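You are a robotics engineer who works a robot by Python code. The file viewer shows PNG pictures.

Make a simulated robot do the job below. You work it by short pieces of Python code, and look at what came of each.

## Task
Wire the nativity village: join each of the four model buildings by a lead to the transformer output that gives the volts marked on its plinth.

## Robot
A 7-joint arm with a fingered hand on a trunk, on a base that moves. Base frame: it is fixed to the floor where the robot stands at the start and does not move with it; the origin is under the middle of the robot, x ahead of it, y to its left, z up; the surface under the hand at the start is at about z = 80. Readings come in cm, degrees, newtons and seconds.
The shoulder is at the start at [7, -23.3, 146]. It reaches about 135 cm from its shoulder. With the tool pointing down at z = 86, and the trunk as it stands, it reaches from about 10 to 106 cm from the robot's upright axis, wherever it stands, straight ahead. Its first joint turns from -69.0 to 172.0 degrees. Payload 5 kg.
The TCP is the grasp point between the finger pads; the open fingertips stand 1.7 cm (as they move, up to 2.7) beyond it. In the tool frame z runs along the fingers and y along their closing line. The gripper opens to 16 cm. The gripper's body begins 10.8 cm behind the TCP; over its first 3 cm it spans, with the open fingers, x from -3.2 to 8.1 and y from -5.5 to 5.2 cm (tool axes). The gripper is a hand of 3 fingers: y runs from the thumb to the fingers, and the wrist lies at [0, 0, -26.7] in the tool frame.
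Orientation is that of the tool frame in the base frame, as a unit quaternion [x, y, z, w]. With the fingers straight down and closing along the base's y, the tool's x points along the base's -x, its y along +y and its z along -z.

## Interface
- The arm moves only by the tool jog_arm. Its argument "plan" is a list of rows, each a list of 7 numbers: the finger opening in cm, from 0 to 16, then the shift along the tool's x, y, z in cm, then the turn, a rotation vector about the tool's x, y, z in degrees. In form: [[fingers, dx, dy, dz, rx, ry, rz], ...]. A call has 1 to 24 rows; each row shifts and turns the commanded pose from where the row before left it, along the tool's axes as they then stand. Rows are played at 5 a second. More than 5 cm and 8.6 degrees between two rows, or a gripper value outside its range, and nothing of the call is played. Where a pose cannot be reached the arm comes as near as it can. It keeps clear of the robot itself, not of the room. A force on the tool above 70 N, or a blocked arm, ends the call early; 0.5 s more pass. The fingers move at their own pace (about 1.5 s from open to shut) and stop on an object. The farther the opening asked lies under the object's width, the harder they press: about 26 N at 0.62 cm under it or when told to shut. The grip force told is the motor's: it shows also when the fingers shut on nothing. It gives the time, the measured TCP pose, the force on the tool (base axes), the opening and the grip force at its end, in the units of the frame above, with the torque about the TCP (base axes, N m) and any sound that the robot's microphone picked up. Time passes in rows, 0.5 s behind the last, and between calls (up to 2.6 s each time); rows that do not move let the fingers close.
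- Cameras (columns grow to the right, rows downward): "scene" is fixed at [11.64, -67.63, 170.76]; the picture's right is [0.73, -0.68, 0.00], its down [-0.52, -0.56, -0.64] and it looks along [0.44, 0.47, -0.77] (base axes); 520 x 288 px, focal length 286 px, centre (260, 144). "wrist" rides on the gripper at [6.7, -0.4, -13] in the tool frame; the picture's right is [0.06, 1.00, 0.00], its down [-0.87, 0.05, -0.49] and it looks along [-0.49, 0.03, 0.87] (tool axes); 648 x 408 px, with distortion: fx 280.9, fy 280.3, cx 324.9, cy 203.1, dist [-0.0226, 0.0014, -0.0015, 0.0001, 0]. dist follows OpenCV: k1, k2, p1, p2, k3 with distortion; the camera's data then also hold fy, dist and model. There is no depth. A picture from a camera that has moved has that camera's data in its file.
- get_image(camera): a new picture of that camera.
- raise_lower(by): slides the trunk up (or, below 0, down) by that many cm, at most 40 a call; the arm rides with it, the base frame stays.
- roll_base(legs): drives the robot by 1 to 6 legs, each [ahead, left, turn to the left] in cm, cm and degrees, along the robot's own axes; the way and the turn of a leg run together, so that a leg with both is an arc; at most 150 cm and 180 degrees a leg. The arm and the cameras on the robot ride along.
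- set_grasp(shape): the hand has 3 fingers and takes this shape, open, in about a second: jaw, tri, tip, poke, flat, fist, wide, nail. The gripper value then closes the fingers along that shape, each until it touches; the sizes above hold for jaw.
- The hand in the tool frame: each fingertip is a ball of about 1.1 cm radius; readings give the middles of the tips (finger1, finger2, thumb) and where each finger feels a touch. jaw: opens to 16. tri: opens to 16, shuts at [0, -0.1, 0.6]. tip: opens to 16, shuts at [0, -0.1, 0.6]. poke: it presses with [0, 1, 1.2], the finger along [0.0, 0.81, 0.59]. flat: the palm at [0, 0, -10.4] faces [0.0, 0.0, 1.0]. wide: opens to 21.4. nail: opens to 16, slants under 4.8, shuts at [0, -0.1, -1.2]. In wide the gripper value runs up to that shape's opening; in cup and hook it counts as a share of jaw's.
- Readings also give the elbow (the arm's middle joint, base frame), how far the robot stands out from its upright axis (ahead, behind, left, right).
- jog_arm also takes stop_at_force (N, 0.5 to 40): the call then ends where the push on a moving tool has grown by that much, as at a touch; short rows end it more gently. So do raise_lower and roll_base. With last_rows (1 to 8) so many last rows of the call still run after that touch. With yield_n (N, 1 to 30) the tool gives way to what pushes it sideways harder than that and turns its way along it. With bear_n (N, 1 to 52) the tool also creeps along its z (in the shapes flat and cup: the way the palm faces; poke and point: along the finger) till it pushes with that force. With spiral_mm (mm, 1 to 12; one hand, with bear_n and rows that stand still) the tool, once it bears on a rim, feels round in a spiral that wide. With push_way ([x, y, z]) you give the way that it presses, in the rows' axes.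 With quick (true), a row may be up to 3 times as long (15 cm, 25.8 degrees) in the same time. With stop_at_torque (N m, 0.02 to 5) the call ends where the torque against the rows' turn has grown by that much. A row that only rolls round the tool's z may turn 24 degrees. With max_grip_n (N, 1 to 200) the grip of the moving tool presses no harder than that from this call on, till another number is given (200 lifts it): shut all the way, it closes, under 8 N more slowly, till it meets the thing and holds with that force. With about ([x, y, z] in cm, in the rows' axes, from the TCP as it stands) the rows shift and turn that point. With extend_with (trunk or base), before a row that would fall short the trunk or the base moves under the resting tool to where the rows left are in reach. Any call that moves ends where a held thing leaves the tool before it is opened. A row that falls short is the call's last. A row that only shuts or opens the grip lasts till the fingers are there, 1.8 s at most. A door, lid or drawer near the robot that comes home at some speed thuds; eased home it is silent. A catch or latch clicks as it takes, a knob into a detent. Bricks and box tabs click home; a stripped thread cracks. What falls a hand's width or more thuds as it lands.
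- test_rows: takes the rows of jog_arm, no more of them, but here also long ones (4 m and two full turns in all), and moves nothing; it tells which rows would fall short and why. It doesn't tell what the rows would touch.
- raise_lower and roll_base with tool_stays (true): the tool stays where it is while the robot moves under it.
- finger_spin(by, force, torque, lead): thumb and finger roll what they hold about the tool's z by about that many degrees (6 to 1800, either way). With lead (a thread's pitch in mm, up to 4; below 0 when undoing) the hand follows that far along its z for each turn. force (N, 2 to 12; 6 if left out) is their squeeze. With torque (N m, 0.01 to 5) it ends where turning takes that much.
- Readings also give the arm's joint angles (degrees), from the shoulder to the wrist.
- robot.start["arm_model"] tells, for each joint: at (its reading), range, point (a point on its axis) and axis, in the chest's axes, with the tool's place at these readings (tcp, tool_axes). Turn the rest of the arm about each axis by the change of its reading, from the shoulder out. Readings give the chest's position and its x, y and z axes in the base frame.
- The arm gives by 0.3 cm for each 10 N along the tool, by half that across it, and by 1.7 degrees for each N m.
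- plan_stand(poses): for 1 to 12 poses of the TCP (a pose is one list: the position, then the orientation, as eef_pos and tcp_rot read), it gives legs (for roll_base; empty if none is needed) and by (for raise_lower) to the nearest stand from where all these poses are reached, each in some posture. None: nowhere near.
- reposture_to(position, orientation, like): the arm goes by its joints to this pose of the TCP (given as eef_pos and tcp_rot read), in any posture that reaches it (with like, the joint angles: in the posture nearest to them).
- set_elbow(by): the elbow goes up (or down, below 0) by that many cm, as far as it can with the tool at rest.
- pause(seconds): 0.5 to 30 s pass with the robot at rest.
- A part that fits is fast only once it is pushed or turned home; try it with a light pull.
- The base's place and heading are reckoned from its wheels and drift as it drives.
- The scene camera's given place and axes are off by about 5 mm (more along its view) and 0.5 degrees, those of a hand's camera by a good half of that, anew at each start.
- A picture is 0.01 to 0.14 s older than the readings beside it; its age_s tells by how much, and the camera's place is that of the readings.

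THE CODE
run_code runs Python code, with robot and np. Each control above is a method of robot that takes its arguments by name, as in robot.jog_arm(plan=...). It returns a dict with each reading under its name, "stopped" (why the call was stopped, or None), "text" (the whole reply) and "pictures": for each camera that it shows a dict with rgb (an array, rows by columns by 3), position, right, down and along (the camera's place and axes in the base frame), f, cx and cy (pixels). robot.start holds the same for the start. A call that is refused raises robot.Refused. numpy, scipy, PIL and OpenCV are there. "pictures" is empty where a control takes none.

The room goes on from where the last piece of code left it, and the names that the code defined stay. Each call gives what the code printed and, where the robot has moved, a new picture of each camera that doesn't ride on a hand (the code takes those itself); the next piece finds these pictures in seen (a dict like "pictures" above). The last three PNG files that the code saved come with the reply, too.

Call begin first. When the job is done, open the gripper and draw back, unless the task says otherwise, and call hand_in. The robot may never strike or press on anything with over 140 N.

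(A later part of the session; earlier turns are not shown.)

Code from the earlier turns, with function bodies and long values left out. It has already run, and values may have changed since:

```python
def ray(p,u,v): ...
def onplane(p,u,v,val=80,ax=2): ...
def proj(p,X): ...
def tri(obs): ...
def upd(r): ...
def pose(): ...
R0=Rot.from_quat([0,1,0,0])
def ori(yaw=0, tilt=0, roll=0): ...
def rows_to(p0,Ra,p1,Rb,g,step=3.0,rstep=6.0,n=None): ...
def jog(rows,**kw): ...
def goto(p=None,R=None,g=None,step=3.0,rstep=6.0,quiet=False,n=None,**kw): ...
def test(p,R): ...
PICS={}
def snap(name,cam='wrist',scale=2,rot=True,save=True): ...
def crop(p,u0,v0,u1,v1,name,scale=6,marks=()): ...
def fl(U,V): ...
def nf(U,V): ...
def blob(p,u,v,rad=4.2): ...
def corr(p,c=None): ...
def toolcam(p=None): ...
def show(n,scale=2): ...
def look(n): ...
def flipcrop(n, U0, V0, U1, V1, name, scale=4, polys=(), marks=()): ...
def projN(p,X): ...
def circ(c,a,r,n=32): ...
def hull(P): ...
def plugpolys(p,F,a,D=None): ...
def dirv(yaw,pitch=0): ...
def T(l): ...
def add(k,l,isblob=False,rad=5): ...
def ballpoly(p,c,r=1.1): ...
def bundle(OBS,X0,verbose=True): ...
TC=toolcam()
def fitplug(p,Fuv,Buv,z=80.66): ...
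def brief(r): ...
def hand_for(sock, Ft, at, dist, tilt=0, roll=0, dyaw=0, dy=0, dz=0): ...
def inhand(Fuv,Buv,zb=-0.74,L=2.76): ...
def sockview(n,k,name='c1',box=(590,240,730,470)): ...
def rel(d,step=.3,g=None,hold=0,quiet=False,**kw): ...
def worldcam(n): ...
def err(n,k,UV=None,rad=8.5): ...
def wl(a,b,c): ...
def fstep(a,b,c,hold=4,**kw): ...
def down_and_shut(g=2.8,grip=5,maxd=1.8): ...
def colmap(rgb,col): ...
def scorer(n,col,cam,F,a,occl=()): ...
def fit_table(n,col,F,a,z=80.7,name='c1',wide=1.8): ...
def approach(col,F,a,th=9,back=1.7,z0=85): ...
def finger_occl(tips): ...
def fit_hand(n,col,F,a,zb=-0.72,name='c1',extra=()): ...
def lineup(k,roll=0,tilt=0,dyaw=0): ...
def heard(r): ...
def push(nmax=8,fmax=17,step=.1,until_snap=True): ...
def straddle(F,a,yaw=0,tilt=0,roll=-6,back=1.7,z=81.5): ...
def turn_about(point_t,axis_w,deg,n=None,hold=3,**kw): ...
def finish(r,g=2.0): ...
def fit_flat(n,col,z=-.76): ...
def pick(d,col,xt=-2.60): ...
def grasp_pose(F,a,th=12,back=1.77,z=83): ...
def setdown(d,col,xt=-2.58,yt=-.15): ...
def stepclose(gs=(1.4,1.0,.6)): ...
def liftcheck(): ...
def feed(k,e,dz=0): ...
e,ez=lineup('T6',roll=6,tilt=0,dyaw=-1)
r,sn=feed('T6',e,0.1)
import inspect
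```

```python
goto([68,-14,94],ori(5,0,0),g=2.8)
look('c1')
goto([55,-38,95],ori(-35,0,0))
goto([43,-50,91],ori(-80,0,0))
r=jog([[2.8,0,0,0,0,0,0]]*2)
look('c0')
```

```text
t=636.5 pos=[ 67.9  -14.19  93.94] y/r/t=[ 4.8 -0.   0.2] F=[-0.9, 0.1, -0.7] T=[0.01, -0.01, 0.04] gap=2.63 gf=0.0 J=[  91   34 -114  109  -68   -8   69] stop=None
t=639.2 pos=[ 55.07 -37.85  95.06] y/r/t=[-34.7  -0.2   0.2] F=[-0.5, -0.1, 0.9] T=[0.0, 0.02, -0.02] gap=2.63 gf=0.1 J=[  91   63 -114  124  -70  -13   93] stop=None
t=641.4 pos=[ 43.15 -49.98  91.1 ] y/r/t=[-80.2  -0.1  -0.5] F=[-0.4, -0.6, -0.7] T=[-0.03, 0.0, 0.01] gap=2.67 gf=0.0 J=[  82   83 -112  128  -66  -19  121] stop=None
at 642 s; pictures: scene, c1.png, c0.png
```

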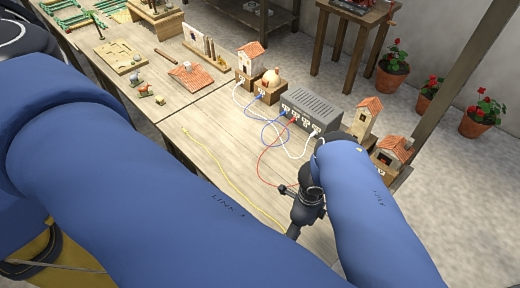

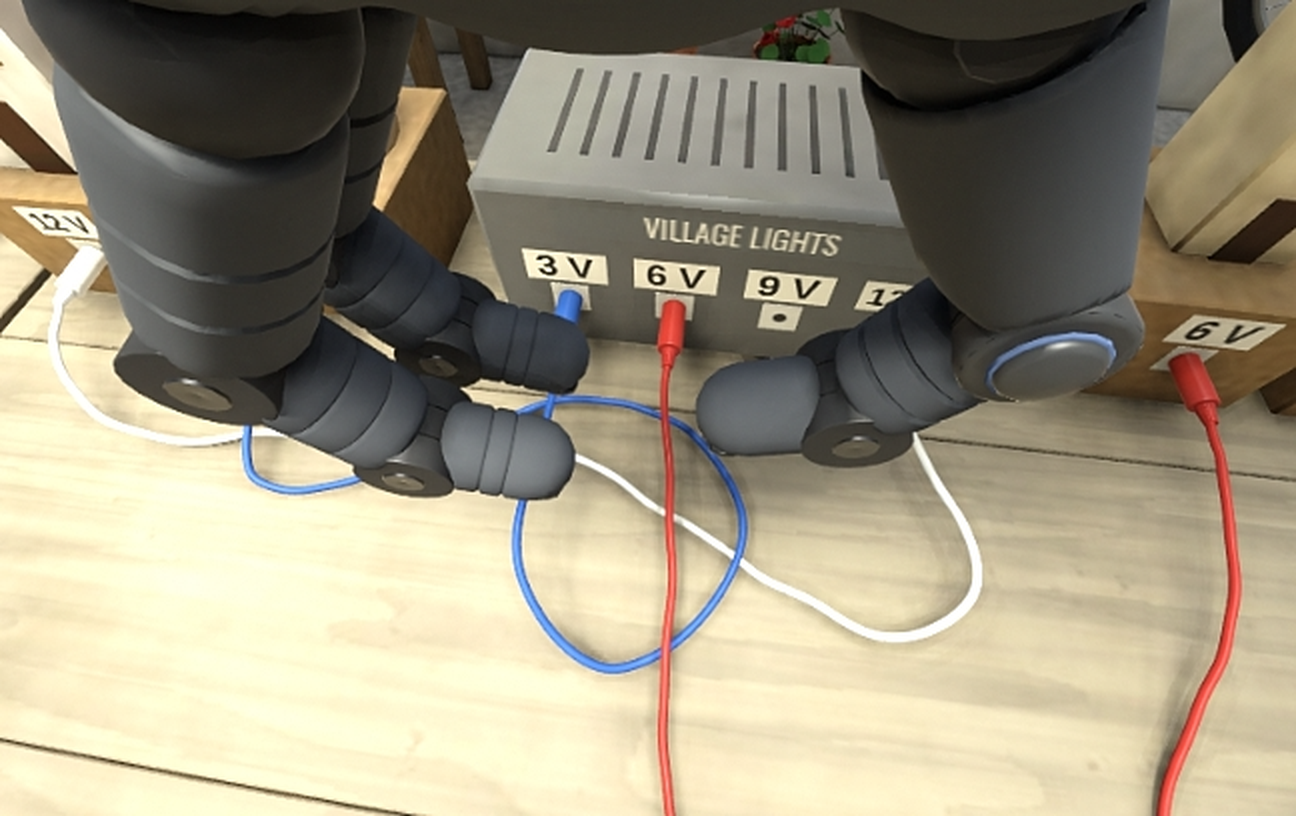

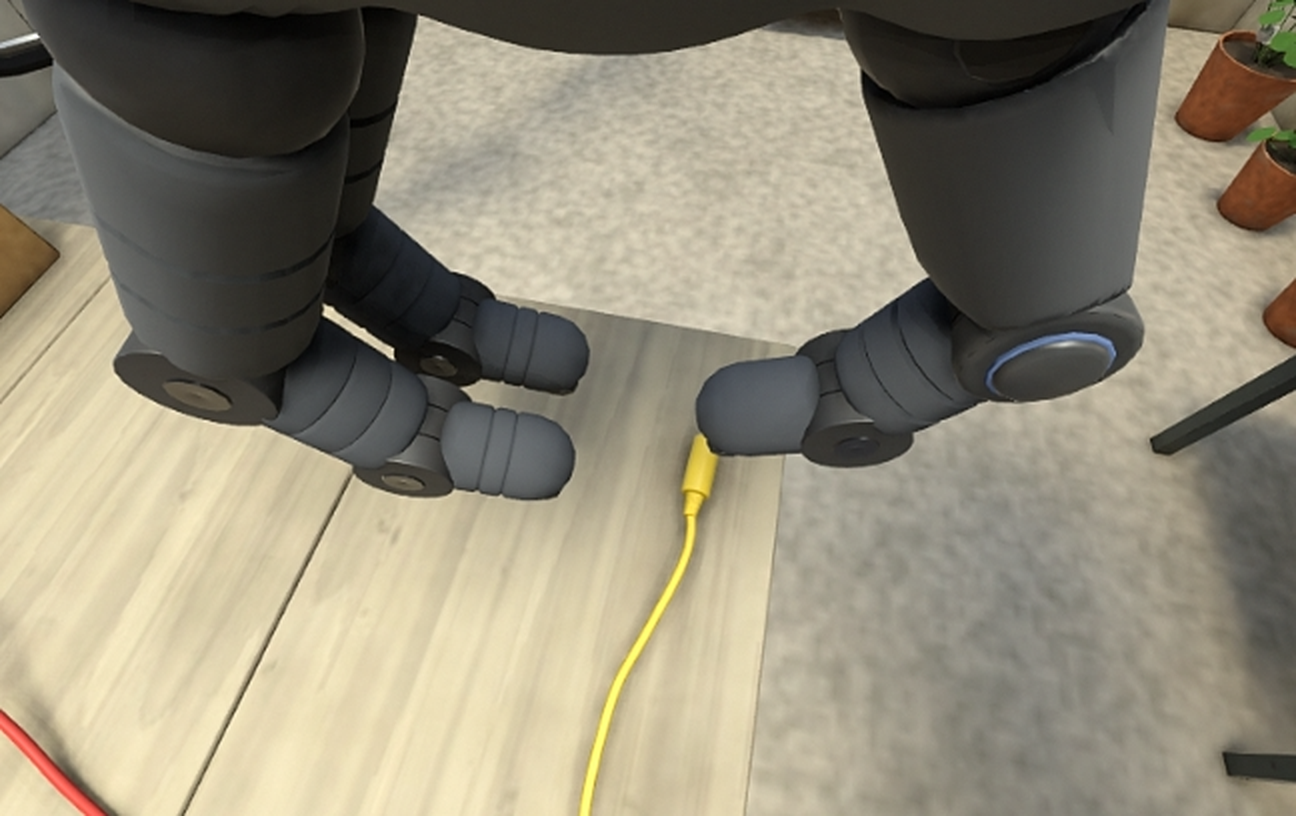

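```python
goto([41.2,-52,88],ori(-84,0,0))
r=jog([[2.8,0,0,0,0,0,0]]*2)
look('c0')
F,a=fit_table('c0','yellow',np.array([41.2,-55.3,80.7]),dirv(-92))
```

```text
t=642.8 pos=[ 41.15 -51.96  88.04] y/r/t=[-84.1  -0.2   0.3] F=[-0.3, 0.5, -0.2] T=[0.03, 0.03, 0.0] gap=2.67 gf=0.0 J=[  73   84 -108  126  -62  -22  121] stop=None
table fit [ 41.04 -55.19  80.7 ] yaw -92.1 score 530
at 643 s; pictures: scene, c0.png, c1.png
```

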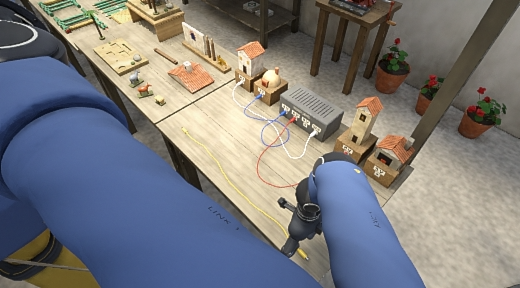

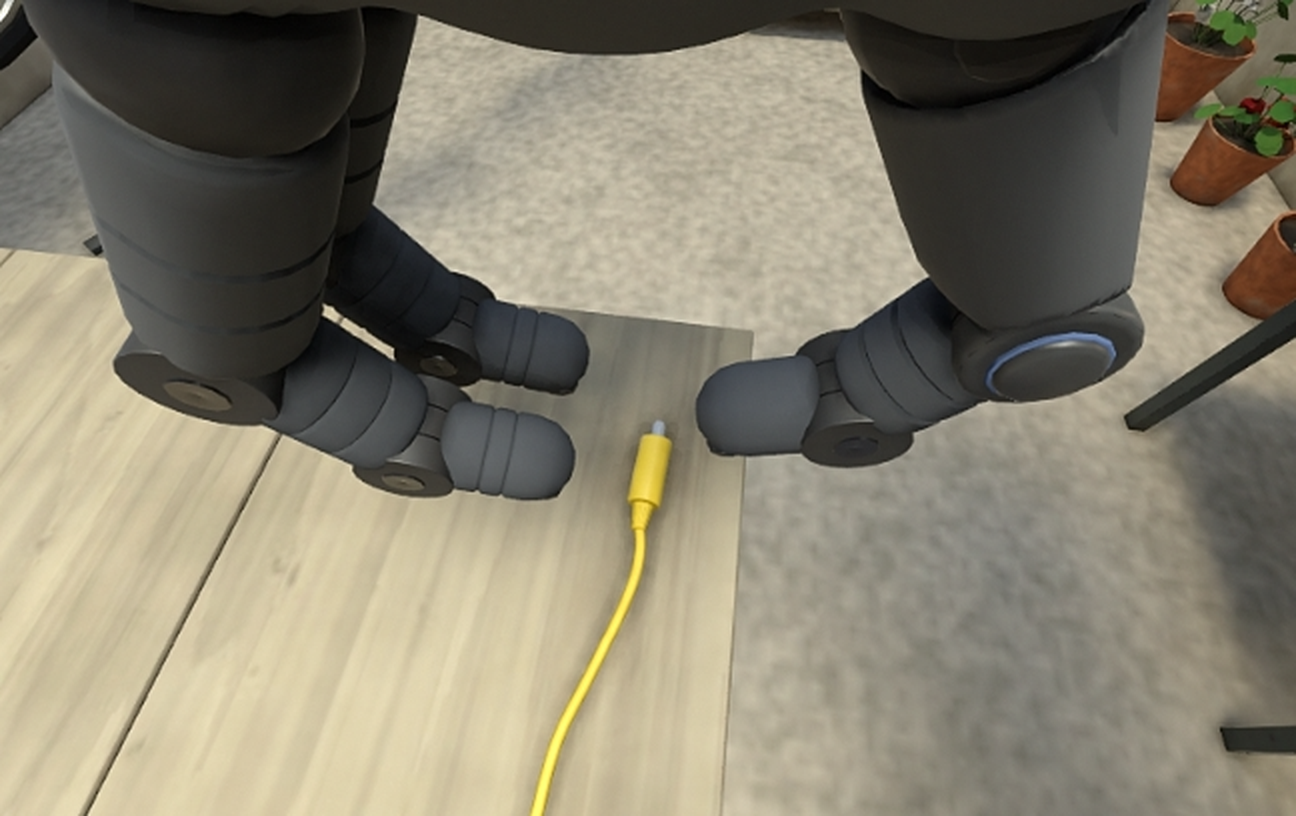

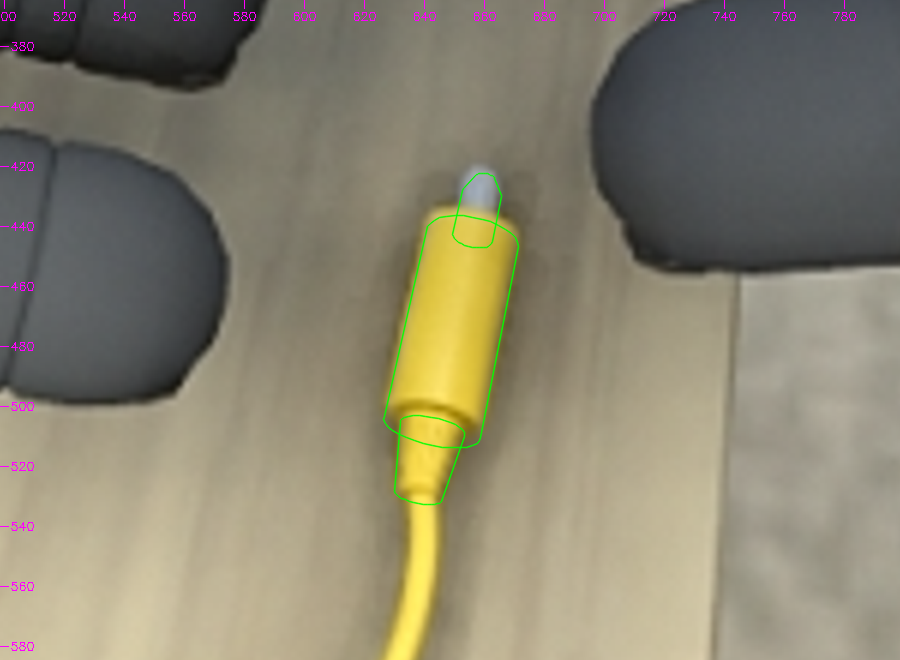

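```python
F,a,d=approach('yellow',F,a,th=10,back=1.85)
```

```text
table fit [ 41.07 -55.11  80.7 ] yaw -92.3 score 708
table fit [ 41.08 -55.05  80.7 ] yaw -92.4 score 905
left to go [ 0.02 -0.04]
t=646.8 pos=[ 41.04 -52.42  82.  ] y/r/t=[-82.1  -0.4   0.2] F=[-0.2, 0.33, -0.05] T=[0.0, -0.03, 0.0] gap=2.67 gf=0.0 J=[  71   83 -111  122  -56  -23  116] stop=None
at 647 s; pictures: scene, c0.png, c1.png
```

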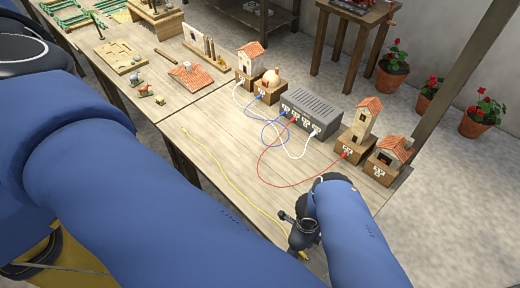

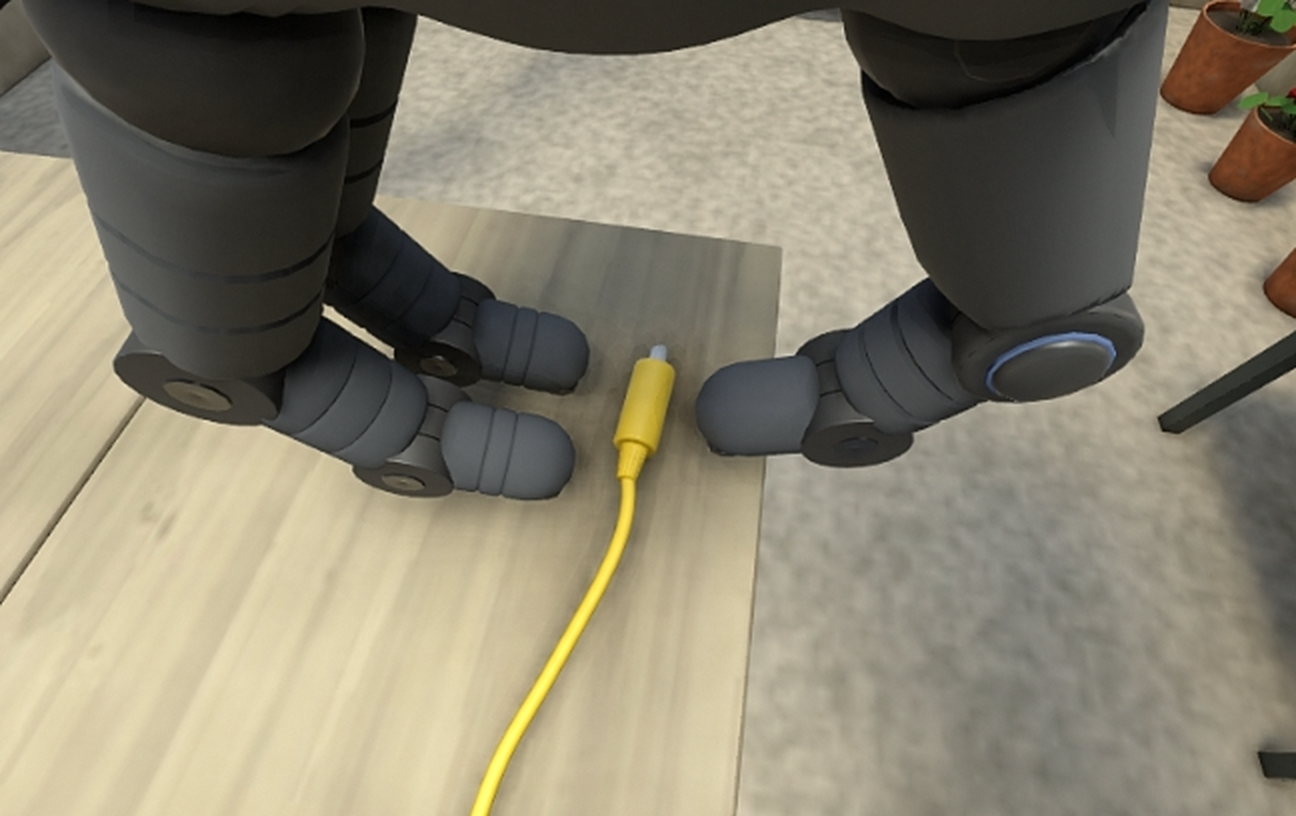

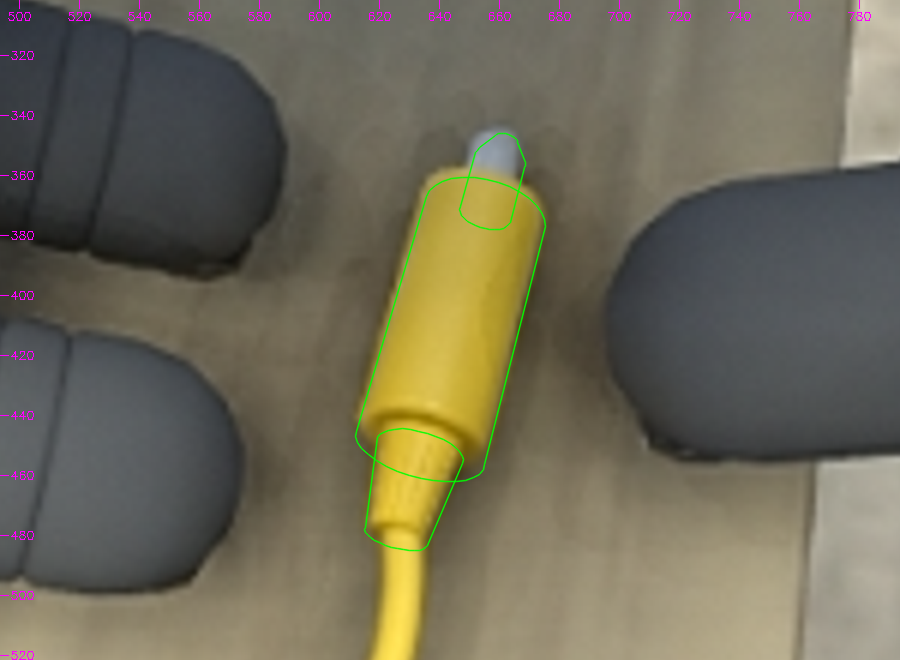

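```python
setdown(d,'yellow',xt=-2.45)
```

```text
t=649.9 pos=[ 41.03 -52.56  79.92] y/r/t=[-82.1  -0.4   0.2] F=[0.9, -0.6, 0.3] T=[0.01, 0.0, -0.01] gap=2.68 gf=0.0 J=[  69   81 -112  121  -54  -23  115] stop=stopped in row 8: the force on the tool changed by as much as was asked; the commanded pose now lies on the row's line, as far along as the tool got
flat fit F [-2.54 -0.33 -0.76] theta 10.1 score 1086
t=652.0 pos=[ 41.18 -52.65  79.99] y/r/t=[-82.3  -0.3   0.2] F=[0.5, -0.1, 1.3] T=[-0.02, 0.0, -0.01] gap=2.69 gf=0.0 J=[  69   81 -111  120  -54  -23  114] stop=stopped in row 5: the force on the tool changed by as much as was asked; the commanded pose now lies on the row's line, as far along as the tool got
   extra {'touch': [None, [-1.22, 1.87, -0.21], None]}
flat fit F [-2.48 -0.44 -0.76] theta 10.3 score 1094
at 652 s; pictures: scene
```

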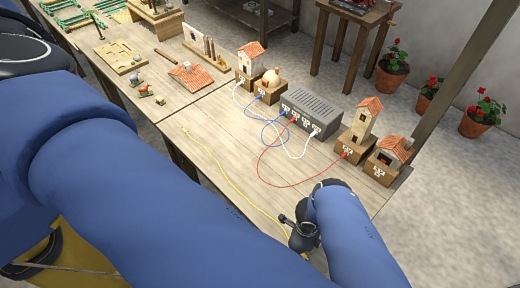

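```python
Ff,af=fit_flat('c0','yellow')
flipcrop('c0',590,280,720,500,'c2',4,polys=plugpolys(TC,Ff,af))
stepclose()
```

```text
flat fit F [-2.48 -0.44 -0.76] theta 10.3 score 1094
t=652.7 pos=[ 41.18 -52.65  79.96] y/r/t=[-82.3  -0.3   0.2] F=[0.07, 0.05, 1.89] T=[0.06, -0.06, -0.04] gap=2.85 gf=0.0 J=[  69   81 -111  120  -54  -23  114] stop=None
   extra {'touch': [[1.75, 2.04, -0.17], [-1.42, 2.08, -0.19], [-0.01, -2.6, -0.1]]}
1.4 1.47 4.7 [[1.47, 1.61, -1.31], [-1.49, 1.63, -1.22], [-0.02, -1.97, -1.38]] [[1.49, 1.53, -0.18], [-1.52, 1.58, -0.19], None]
1.0 0.87 0.7 [[1.52, 1.31, -1.28], [-1.49, 1.35, -1.17], [-0.06, -1.74, -1.34]] [[1.36, 1.16, -0.36], [-1.52, 1.11, -0.42], [-0.19, -1.14, -0.58]]
0.6 0.68 4.9 [[1.5, 1.34, -1.21], [-1.49, 1.35, -1.17], [-0.06, -1.51, -1.48]] [[1.29, 0.84, -0.59], [-1.39, 0.81, -0.6], [-0.23, -0.59, -0.98]]
at 657 s; pictures: scene, c2.png, c1.png
```

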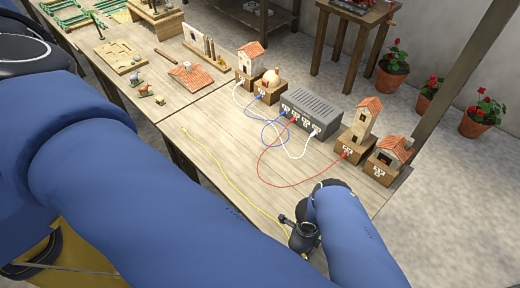

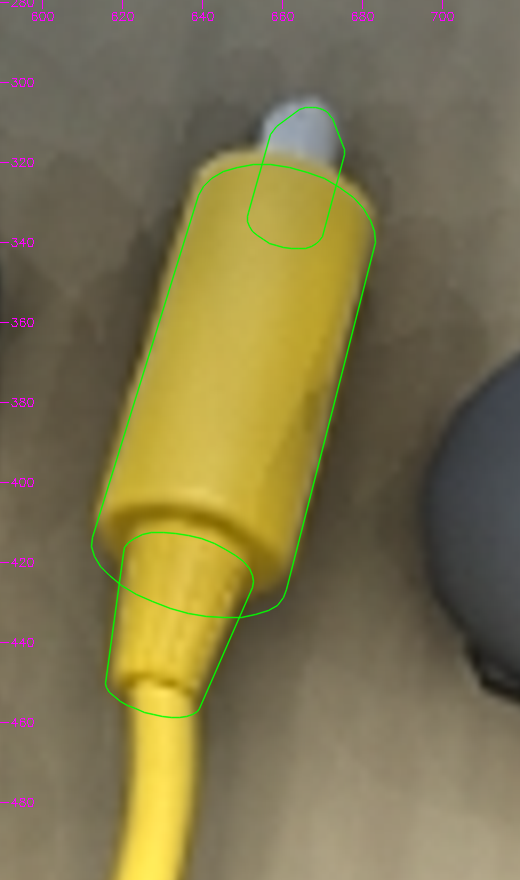

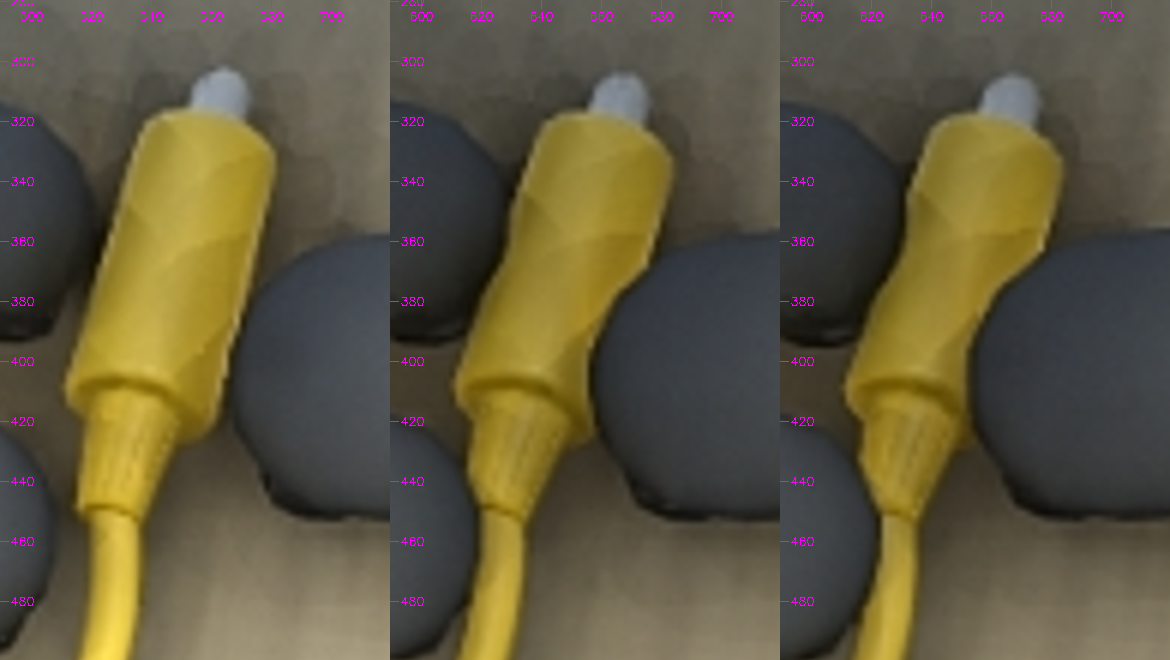

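```python
liftcheck()
```

```text
t=658.3 pos=[ 40.99 -52.77  79.8 ] y/r/t=[-82.3  -0.3   0.2] F=[0.55, 0.24, 3.03] T=[0.03, -0.05, 0.0] gap=0.68 gf=4.9 J=[  69   81 -111  120  -54  -23  114] stop=None
   extra {'touch': [[1.3, 1.0, -0.45], [-1.35, 0.94, -0.58], [-0.21, -0.61, -1.06]]}
[[1.5, 1.34, -1.21], [-1.49, 1.35, -1.17], [-0.06, -1.51, -1.48]]
t=659.2 pos=[ 41.11 -52.75  80.63] y/r/t=[-82.2  -0.4   0.2] F=[0.12, 0.42, -0.42] T=[-0.02, 0.01, -0.01] gap=0.63 gf=3.7 J=[  69   82 -110  121  -55  -23  115] stop=None
   extra {'touch': [[0.99, 0.47, -0.92], [-1.31, 0.45, -0.97], [-0.23, -0.6, -0.97]]}
t=660.8 pos=[ 41.11 -52.77  80.63] y/r/t=[-82.2  -0.4   0.2] F=[0.25, -0.01, -0.34] T=[-0.03, 0.0, 0.01] gap=0.58 gf=8.4 J=[  69   82 -110  121  -55  -23  115] stop=None
   extra {'touch': [[0.98, 0.53, -0.96], [-1.49, 0.38, -0.99], [-0.27, -0.6, -0.99]]}
[[1.51, 1.18, -1.28], [-1.56, 1.2, -1.18], [-0.06, -1.51, -1.48]]
at 661 s; pictures: scene, c0.png, c1.png
```

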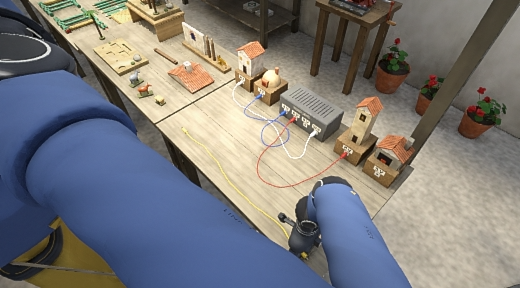

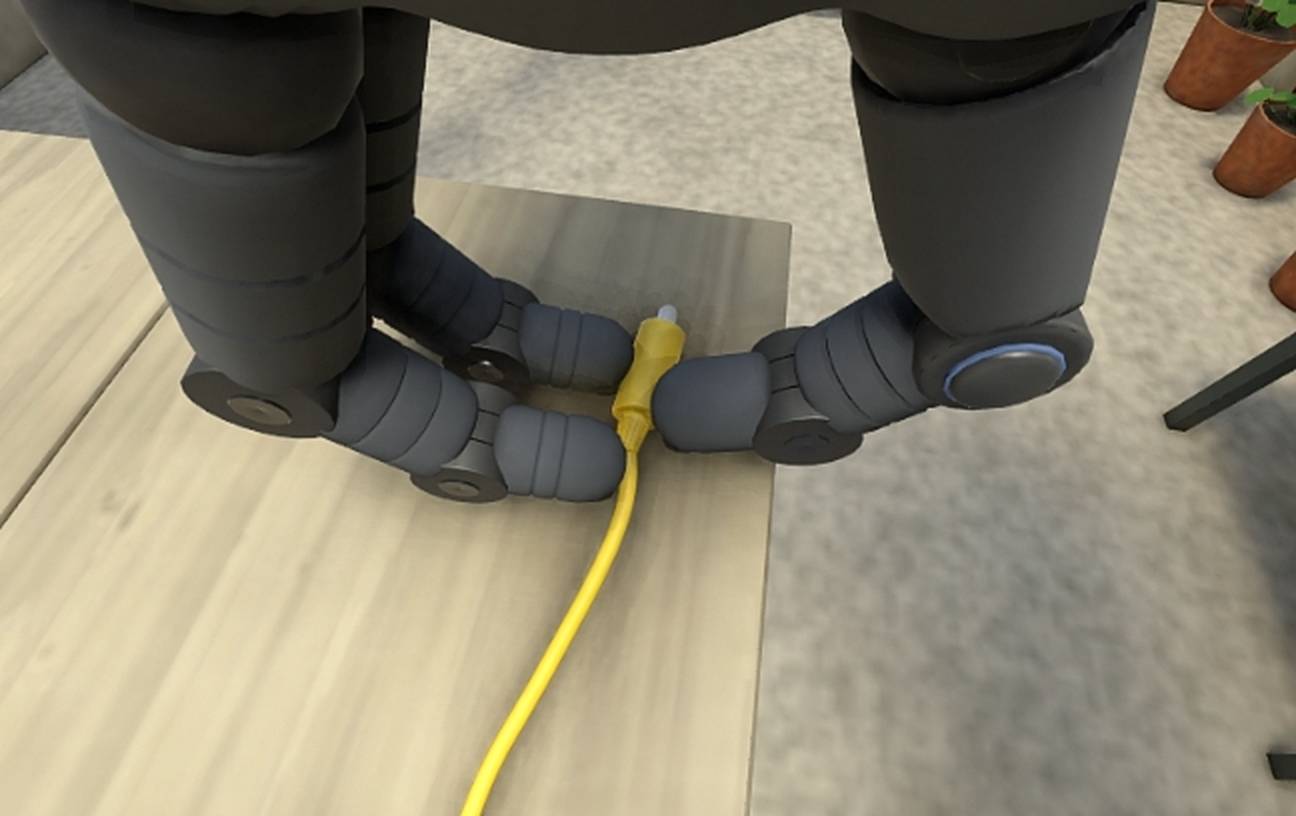

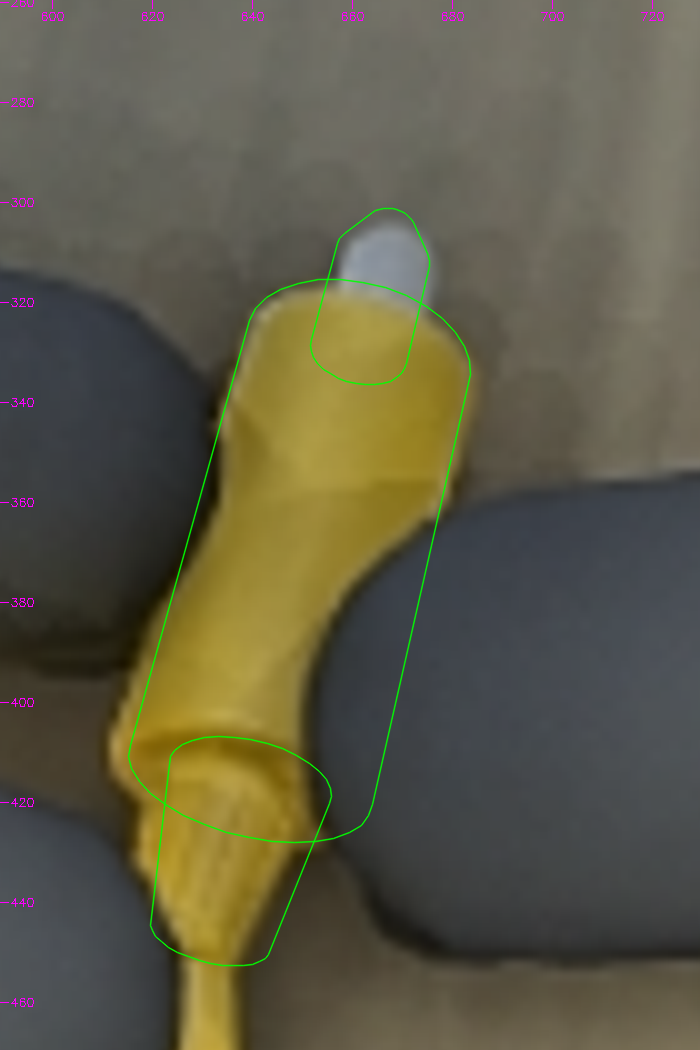

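```python
Ft,at=inhand((660,332),(635.5,416.5),-0.8)
goto([42,-52.5,84],ori(-80,0,0),g=0,step=.8,rstep=4)
goto([50,-53,85],ori(-45,0,0),g=0,step=1,rstep=4)
goto([62,-54,85],ori(-5,0,0),g=0,step=1,rstep=4)
look('c0')
flipcrop('c0',590,260,730,470,'c1',5,polys=plugpolys(TC,Ft,at))
```

```text
inhand F [-2.59 -0.41 -0.77] theta 10.5 nose down 0.6
t=662.1 pos=[ 41.91 -52.31  84.1 ] y/r/t=[-80.    0.1   0.2] F=[-0.2, 0.0, 0.8] T=[-0.02, -0.04, 0.01] gap=0.58 gf=8.2 J=[  71   83 -108  124  -59  -22  115] stop=None
   extra {'touch': [[1.01, 0.51, -0.9], [-1.29, 0.33, -0.98], [-0.17, -0.58, -1.05]]}
t=664.6 pos=[ 50.06 -52.96  85.05] y/r/t=[-45.    0.    0.1] F=[-0.3, -0.9, 0.1] T=[-0.04, -0.01, -0.01] gap=0.58 gf=9.0 J=[  75   78 -106  116  -62  -17   80] stop=None
   extra {'touch': [[0.97, 0.53, -0.87], [-1.34, 0.39, -0.95], [-0.13, -0.58, -0.99]]}
t=667.4 pos=[ 61.88 -53.93  84.75] y/r/t=[-4.9  0.5 -0. ] F=[-0.7, 0.6, 0.4] T=[0.01, 0.03, 0.02] gap=0.58 gf=7.9 J=[  78   69 -106  103  -64  -10   37] stop=None
   extra {'touch': [[0.98, 0.45, -0.92], [-1.31, 0.37, -1.02], [-0.2, -0.65, -1.05]]}
at 667 s; pictures: scene, c0.png, c1.png
```

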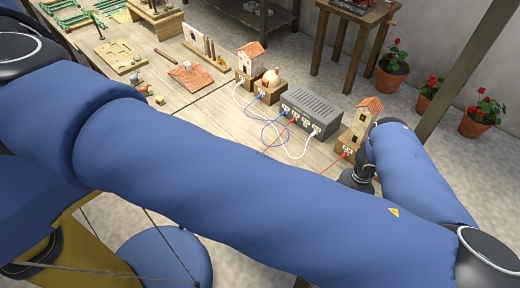

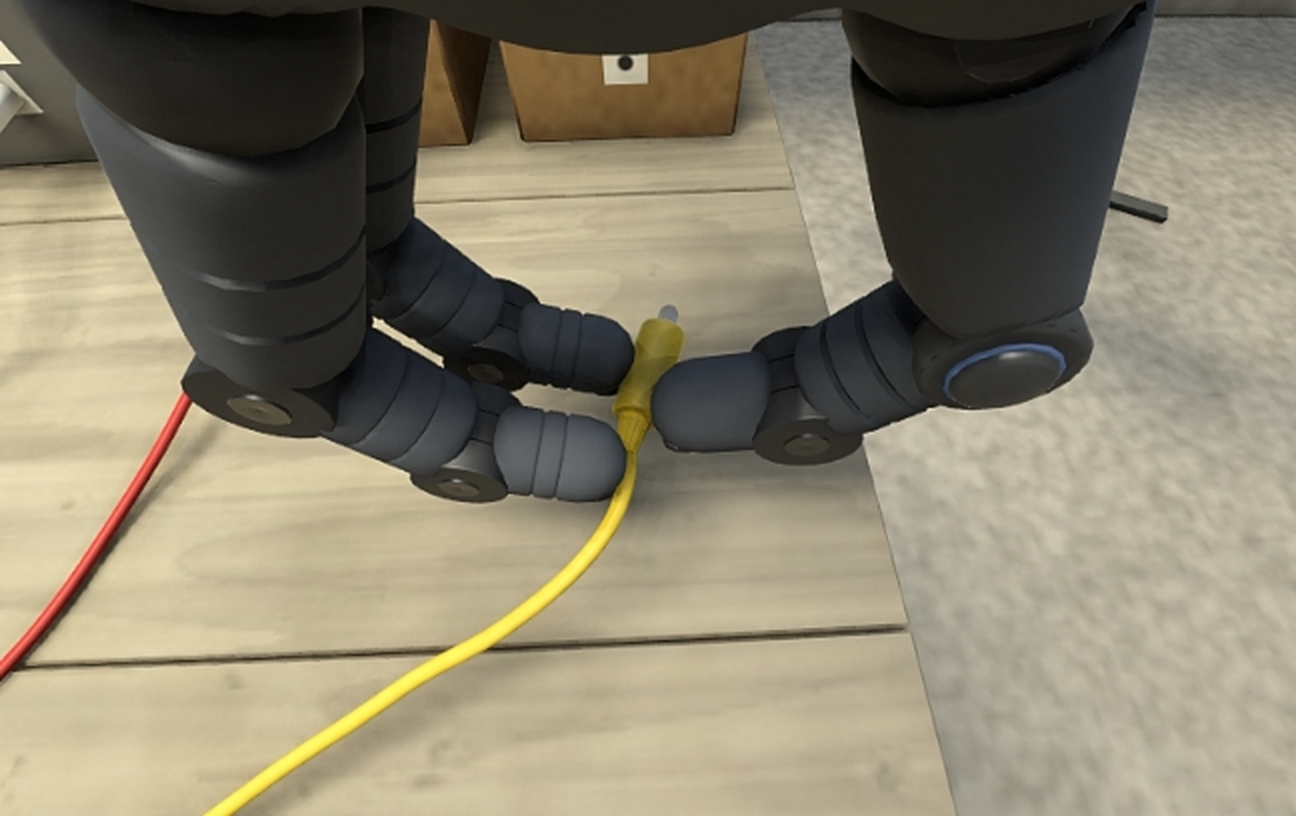

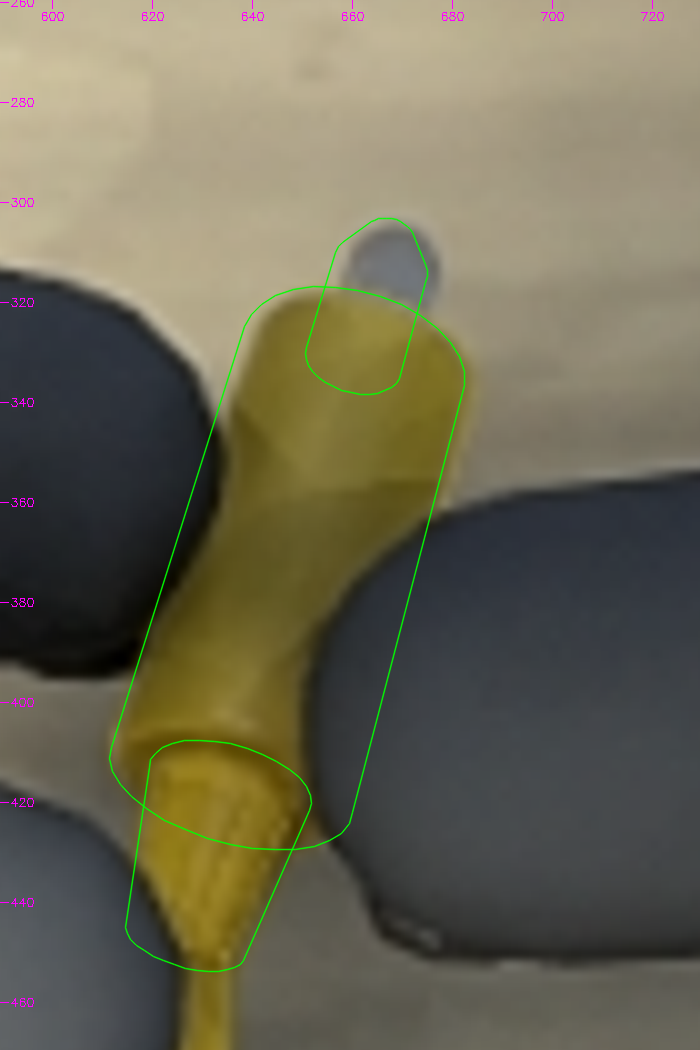

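```python
for k,v in PICS.items():
    try:
        t,R=v['tcp']; e=(R*R0.inv()).as_euler('ZXY',degrees=True)
        print(k,v['rgb'].shape,t,e.round(0))
    except Exception as ex: print(k,'-',ex)
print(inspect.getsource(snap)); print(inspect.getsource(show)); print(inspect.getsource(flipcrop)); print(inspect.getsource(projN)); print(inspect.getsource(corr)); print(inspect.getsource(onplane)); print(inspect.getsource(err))
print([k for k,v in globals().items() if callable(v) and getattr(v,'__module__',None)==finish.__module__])
```

```text
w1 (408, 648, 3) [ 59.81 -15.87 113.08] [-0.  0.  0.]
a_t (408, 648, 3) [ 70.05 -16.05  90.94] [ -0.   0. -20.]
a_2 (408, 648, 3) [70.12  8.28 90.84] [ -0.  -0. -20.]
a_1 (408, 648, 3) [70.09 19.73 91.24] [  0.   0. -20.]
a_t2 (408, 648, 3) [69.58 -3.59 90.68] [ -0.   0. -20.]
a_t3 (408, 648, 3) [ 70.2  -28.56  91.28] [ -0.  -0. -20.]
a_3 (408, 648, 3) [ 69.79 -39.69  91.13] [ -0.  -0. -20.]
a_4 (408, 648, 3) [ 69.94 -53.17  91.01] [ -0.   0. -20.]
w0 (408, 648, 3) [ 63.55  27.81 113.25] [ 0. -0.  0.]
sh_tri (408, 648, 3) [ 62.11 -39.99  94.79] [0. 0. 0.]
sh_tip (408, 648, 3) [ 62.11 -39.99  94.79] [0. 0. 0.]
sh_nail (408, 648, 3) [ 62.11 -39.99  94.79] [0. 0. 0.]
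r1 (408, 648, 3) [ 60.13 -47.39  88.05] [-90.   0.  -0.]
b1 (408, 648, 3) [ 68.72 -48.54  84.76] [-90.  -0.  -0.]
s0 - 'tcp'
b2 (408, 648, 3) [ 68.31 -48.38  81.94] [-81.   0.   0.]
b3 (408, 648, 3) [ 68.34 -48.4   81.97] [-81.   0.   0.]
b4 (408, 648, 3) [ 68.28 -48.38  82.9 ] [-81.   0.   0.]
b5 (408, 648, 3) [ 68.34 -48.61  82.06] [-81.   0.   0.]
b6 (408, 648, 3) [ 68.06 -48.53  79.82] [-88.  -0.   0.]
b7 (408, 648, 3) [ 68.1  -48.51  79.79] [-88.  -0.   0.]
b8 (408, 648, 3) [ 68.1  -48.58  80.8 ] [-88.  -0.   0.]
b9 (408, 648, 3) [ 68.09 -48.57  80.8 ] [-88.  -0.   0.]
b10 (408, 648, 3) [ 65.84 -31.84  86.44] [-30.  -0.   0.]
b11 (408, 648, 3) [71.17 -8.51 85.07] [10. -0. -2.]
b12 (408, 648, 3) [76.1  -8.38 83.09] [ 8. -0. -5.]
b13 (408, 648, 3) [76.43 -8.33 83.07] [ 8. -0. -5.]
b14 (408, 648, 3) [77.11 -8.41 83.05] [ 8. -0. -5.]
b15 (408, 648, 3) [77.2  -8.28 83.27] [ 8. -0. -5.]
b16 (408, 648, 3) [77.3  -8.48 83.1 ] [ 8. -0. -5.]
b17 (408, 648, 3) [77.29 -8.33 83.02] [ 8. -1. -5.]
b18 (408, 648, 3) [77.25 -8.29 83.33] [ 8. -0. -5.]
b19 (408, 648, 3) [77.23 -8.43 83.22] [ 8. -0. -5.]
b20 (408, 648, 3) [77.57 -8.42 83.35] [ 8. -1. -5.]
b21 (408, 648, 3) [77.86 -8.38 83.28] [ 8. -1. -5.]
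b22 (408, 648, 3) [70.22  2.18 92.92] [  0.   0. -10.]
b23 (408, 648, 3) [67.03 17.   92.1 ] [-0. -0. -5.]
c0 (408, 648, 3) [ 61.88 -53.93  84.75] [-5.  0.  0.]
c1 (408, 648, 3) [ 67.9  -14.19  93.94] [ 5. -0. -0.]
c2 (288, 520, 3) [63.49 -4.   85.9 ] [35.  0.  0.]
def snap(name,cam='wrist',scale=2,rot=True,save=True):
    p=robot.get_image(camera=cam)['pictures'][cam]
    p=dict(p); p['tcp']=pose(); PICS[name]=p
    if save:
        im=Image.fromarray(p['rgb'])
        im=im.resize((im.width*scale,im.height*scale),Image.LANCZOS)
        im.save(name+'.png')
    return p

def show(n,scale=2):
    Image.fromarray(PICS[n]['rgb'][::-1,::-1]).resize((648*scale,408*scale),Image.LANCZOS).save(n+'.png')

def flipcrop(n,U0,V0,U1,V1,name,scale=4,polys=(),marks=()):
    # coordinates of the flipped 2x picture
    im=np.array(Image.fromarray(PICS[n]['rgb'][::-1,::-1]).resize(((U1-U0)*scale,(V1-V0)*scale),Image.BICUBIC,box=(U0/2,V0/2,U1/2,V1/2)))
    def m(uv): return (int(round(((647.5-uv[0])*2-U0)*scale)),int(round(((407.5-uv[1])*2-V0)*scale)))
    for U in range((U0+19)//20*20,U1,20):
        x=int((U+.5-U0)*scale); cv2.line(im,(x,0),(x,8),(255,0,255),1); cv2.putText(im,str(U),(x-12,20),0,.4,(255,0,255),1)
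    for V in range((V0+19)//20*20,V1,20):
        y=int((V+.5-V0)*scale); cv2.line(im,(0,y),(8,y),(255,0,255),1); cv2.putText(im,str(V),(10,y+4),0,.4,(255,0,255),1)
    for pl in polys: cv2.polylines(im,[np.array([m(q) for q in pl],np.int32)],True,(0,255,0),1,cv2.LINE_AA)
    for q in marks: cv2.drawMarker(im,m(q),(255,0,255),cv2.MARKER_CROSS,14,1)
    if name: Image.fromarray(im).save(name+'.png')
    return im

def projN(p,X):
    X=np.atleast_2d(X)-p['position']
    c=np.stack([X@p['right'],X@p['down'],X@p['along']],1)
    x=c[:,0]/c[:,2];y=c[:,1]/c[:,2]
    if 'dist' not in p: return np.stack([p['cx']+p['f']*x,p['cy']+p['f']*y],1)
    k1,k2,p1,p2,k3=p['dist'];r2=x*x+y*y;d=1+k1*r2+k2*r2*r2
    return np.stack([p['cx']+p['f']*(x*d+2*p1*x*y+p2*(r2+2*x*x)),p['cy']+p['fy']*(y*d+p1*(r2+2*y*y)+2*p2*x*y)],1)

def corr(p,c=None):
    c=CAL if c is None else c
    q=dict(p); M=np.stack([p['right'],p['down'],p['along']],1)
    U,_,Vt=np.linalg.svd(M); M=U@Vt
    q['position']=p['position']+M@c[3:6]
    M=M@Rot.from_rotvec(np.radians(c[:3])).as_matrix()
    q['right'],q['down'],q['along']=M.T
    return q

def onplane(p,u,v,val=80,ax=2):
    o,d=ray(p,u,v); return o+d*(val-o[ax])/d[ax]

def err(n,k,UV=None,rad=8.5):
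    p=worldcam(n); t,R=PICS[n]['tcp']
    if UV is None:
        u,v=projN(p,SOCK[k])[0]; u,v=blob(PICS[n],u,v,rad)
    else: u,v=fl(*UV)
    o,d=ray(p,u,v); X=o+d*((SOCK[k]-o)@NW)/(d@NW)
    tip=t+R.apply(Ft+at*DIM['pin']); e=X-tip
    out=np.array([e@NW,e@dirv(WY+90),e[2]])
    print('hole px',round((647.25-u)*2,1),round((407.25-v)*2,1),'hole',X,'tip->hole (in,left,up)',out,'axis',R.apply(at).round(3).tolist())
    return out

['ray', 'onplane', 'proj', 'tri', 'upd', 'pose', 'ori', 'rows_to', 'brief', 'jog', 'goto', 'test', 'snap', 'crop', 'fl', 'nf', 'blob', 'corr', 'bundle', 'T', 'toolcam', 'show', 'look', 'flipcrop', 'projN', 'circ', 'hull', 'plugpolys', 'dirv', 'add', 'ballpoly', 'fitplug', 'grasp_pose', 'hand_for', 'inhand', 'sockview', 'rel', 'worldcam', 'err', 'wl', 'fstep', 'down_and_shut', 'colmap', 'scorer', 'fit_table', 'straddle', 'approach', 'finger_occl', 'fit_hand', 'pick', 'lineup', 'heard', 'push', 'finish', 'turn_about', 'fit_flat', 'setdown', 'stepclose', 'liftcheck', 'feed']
at 667 s; pictures: none, as the robot has not moved
```

```python
for n in ('a_4','a_3','w1'): show(n)
```

```text
at 667 s; pictures: a_4.png, a_3.png, w1.png
```

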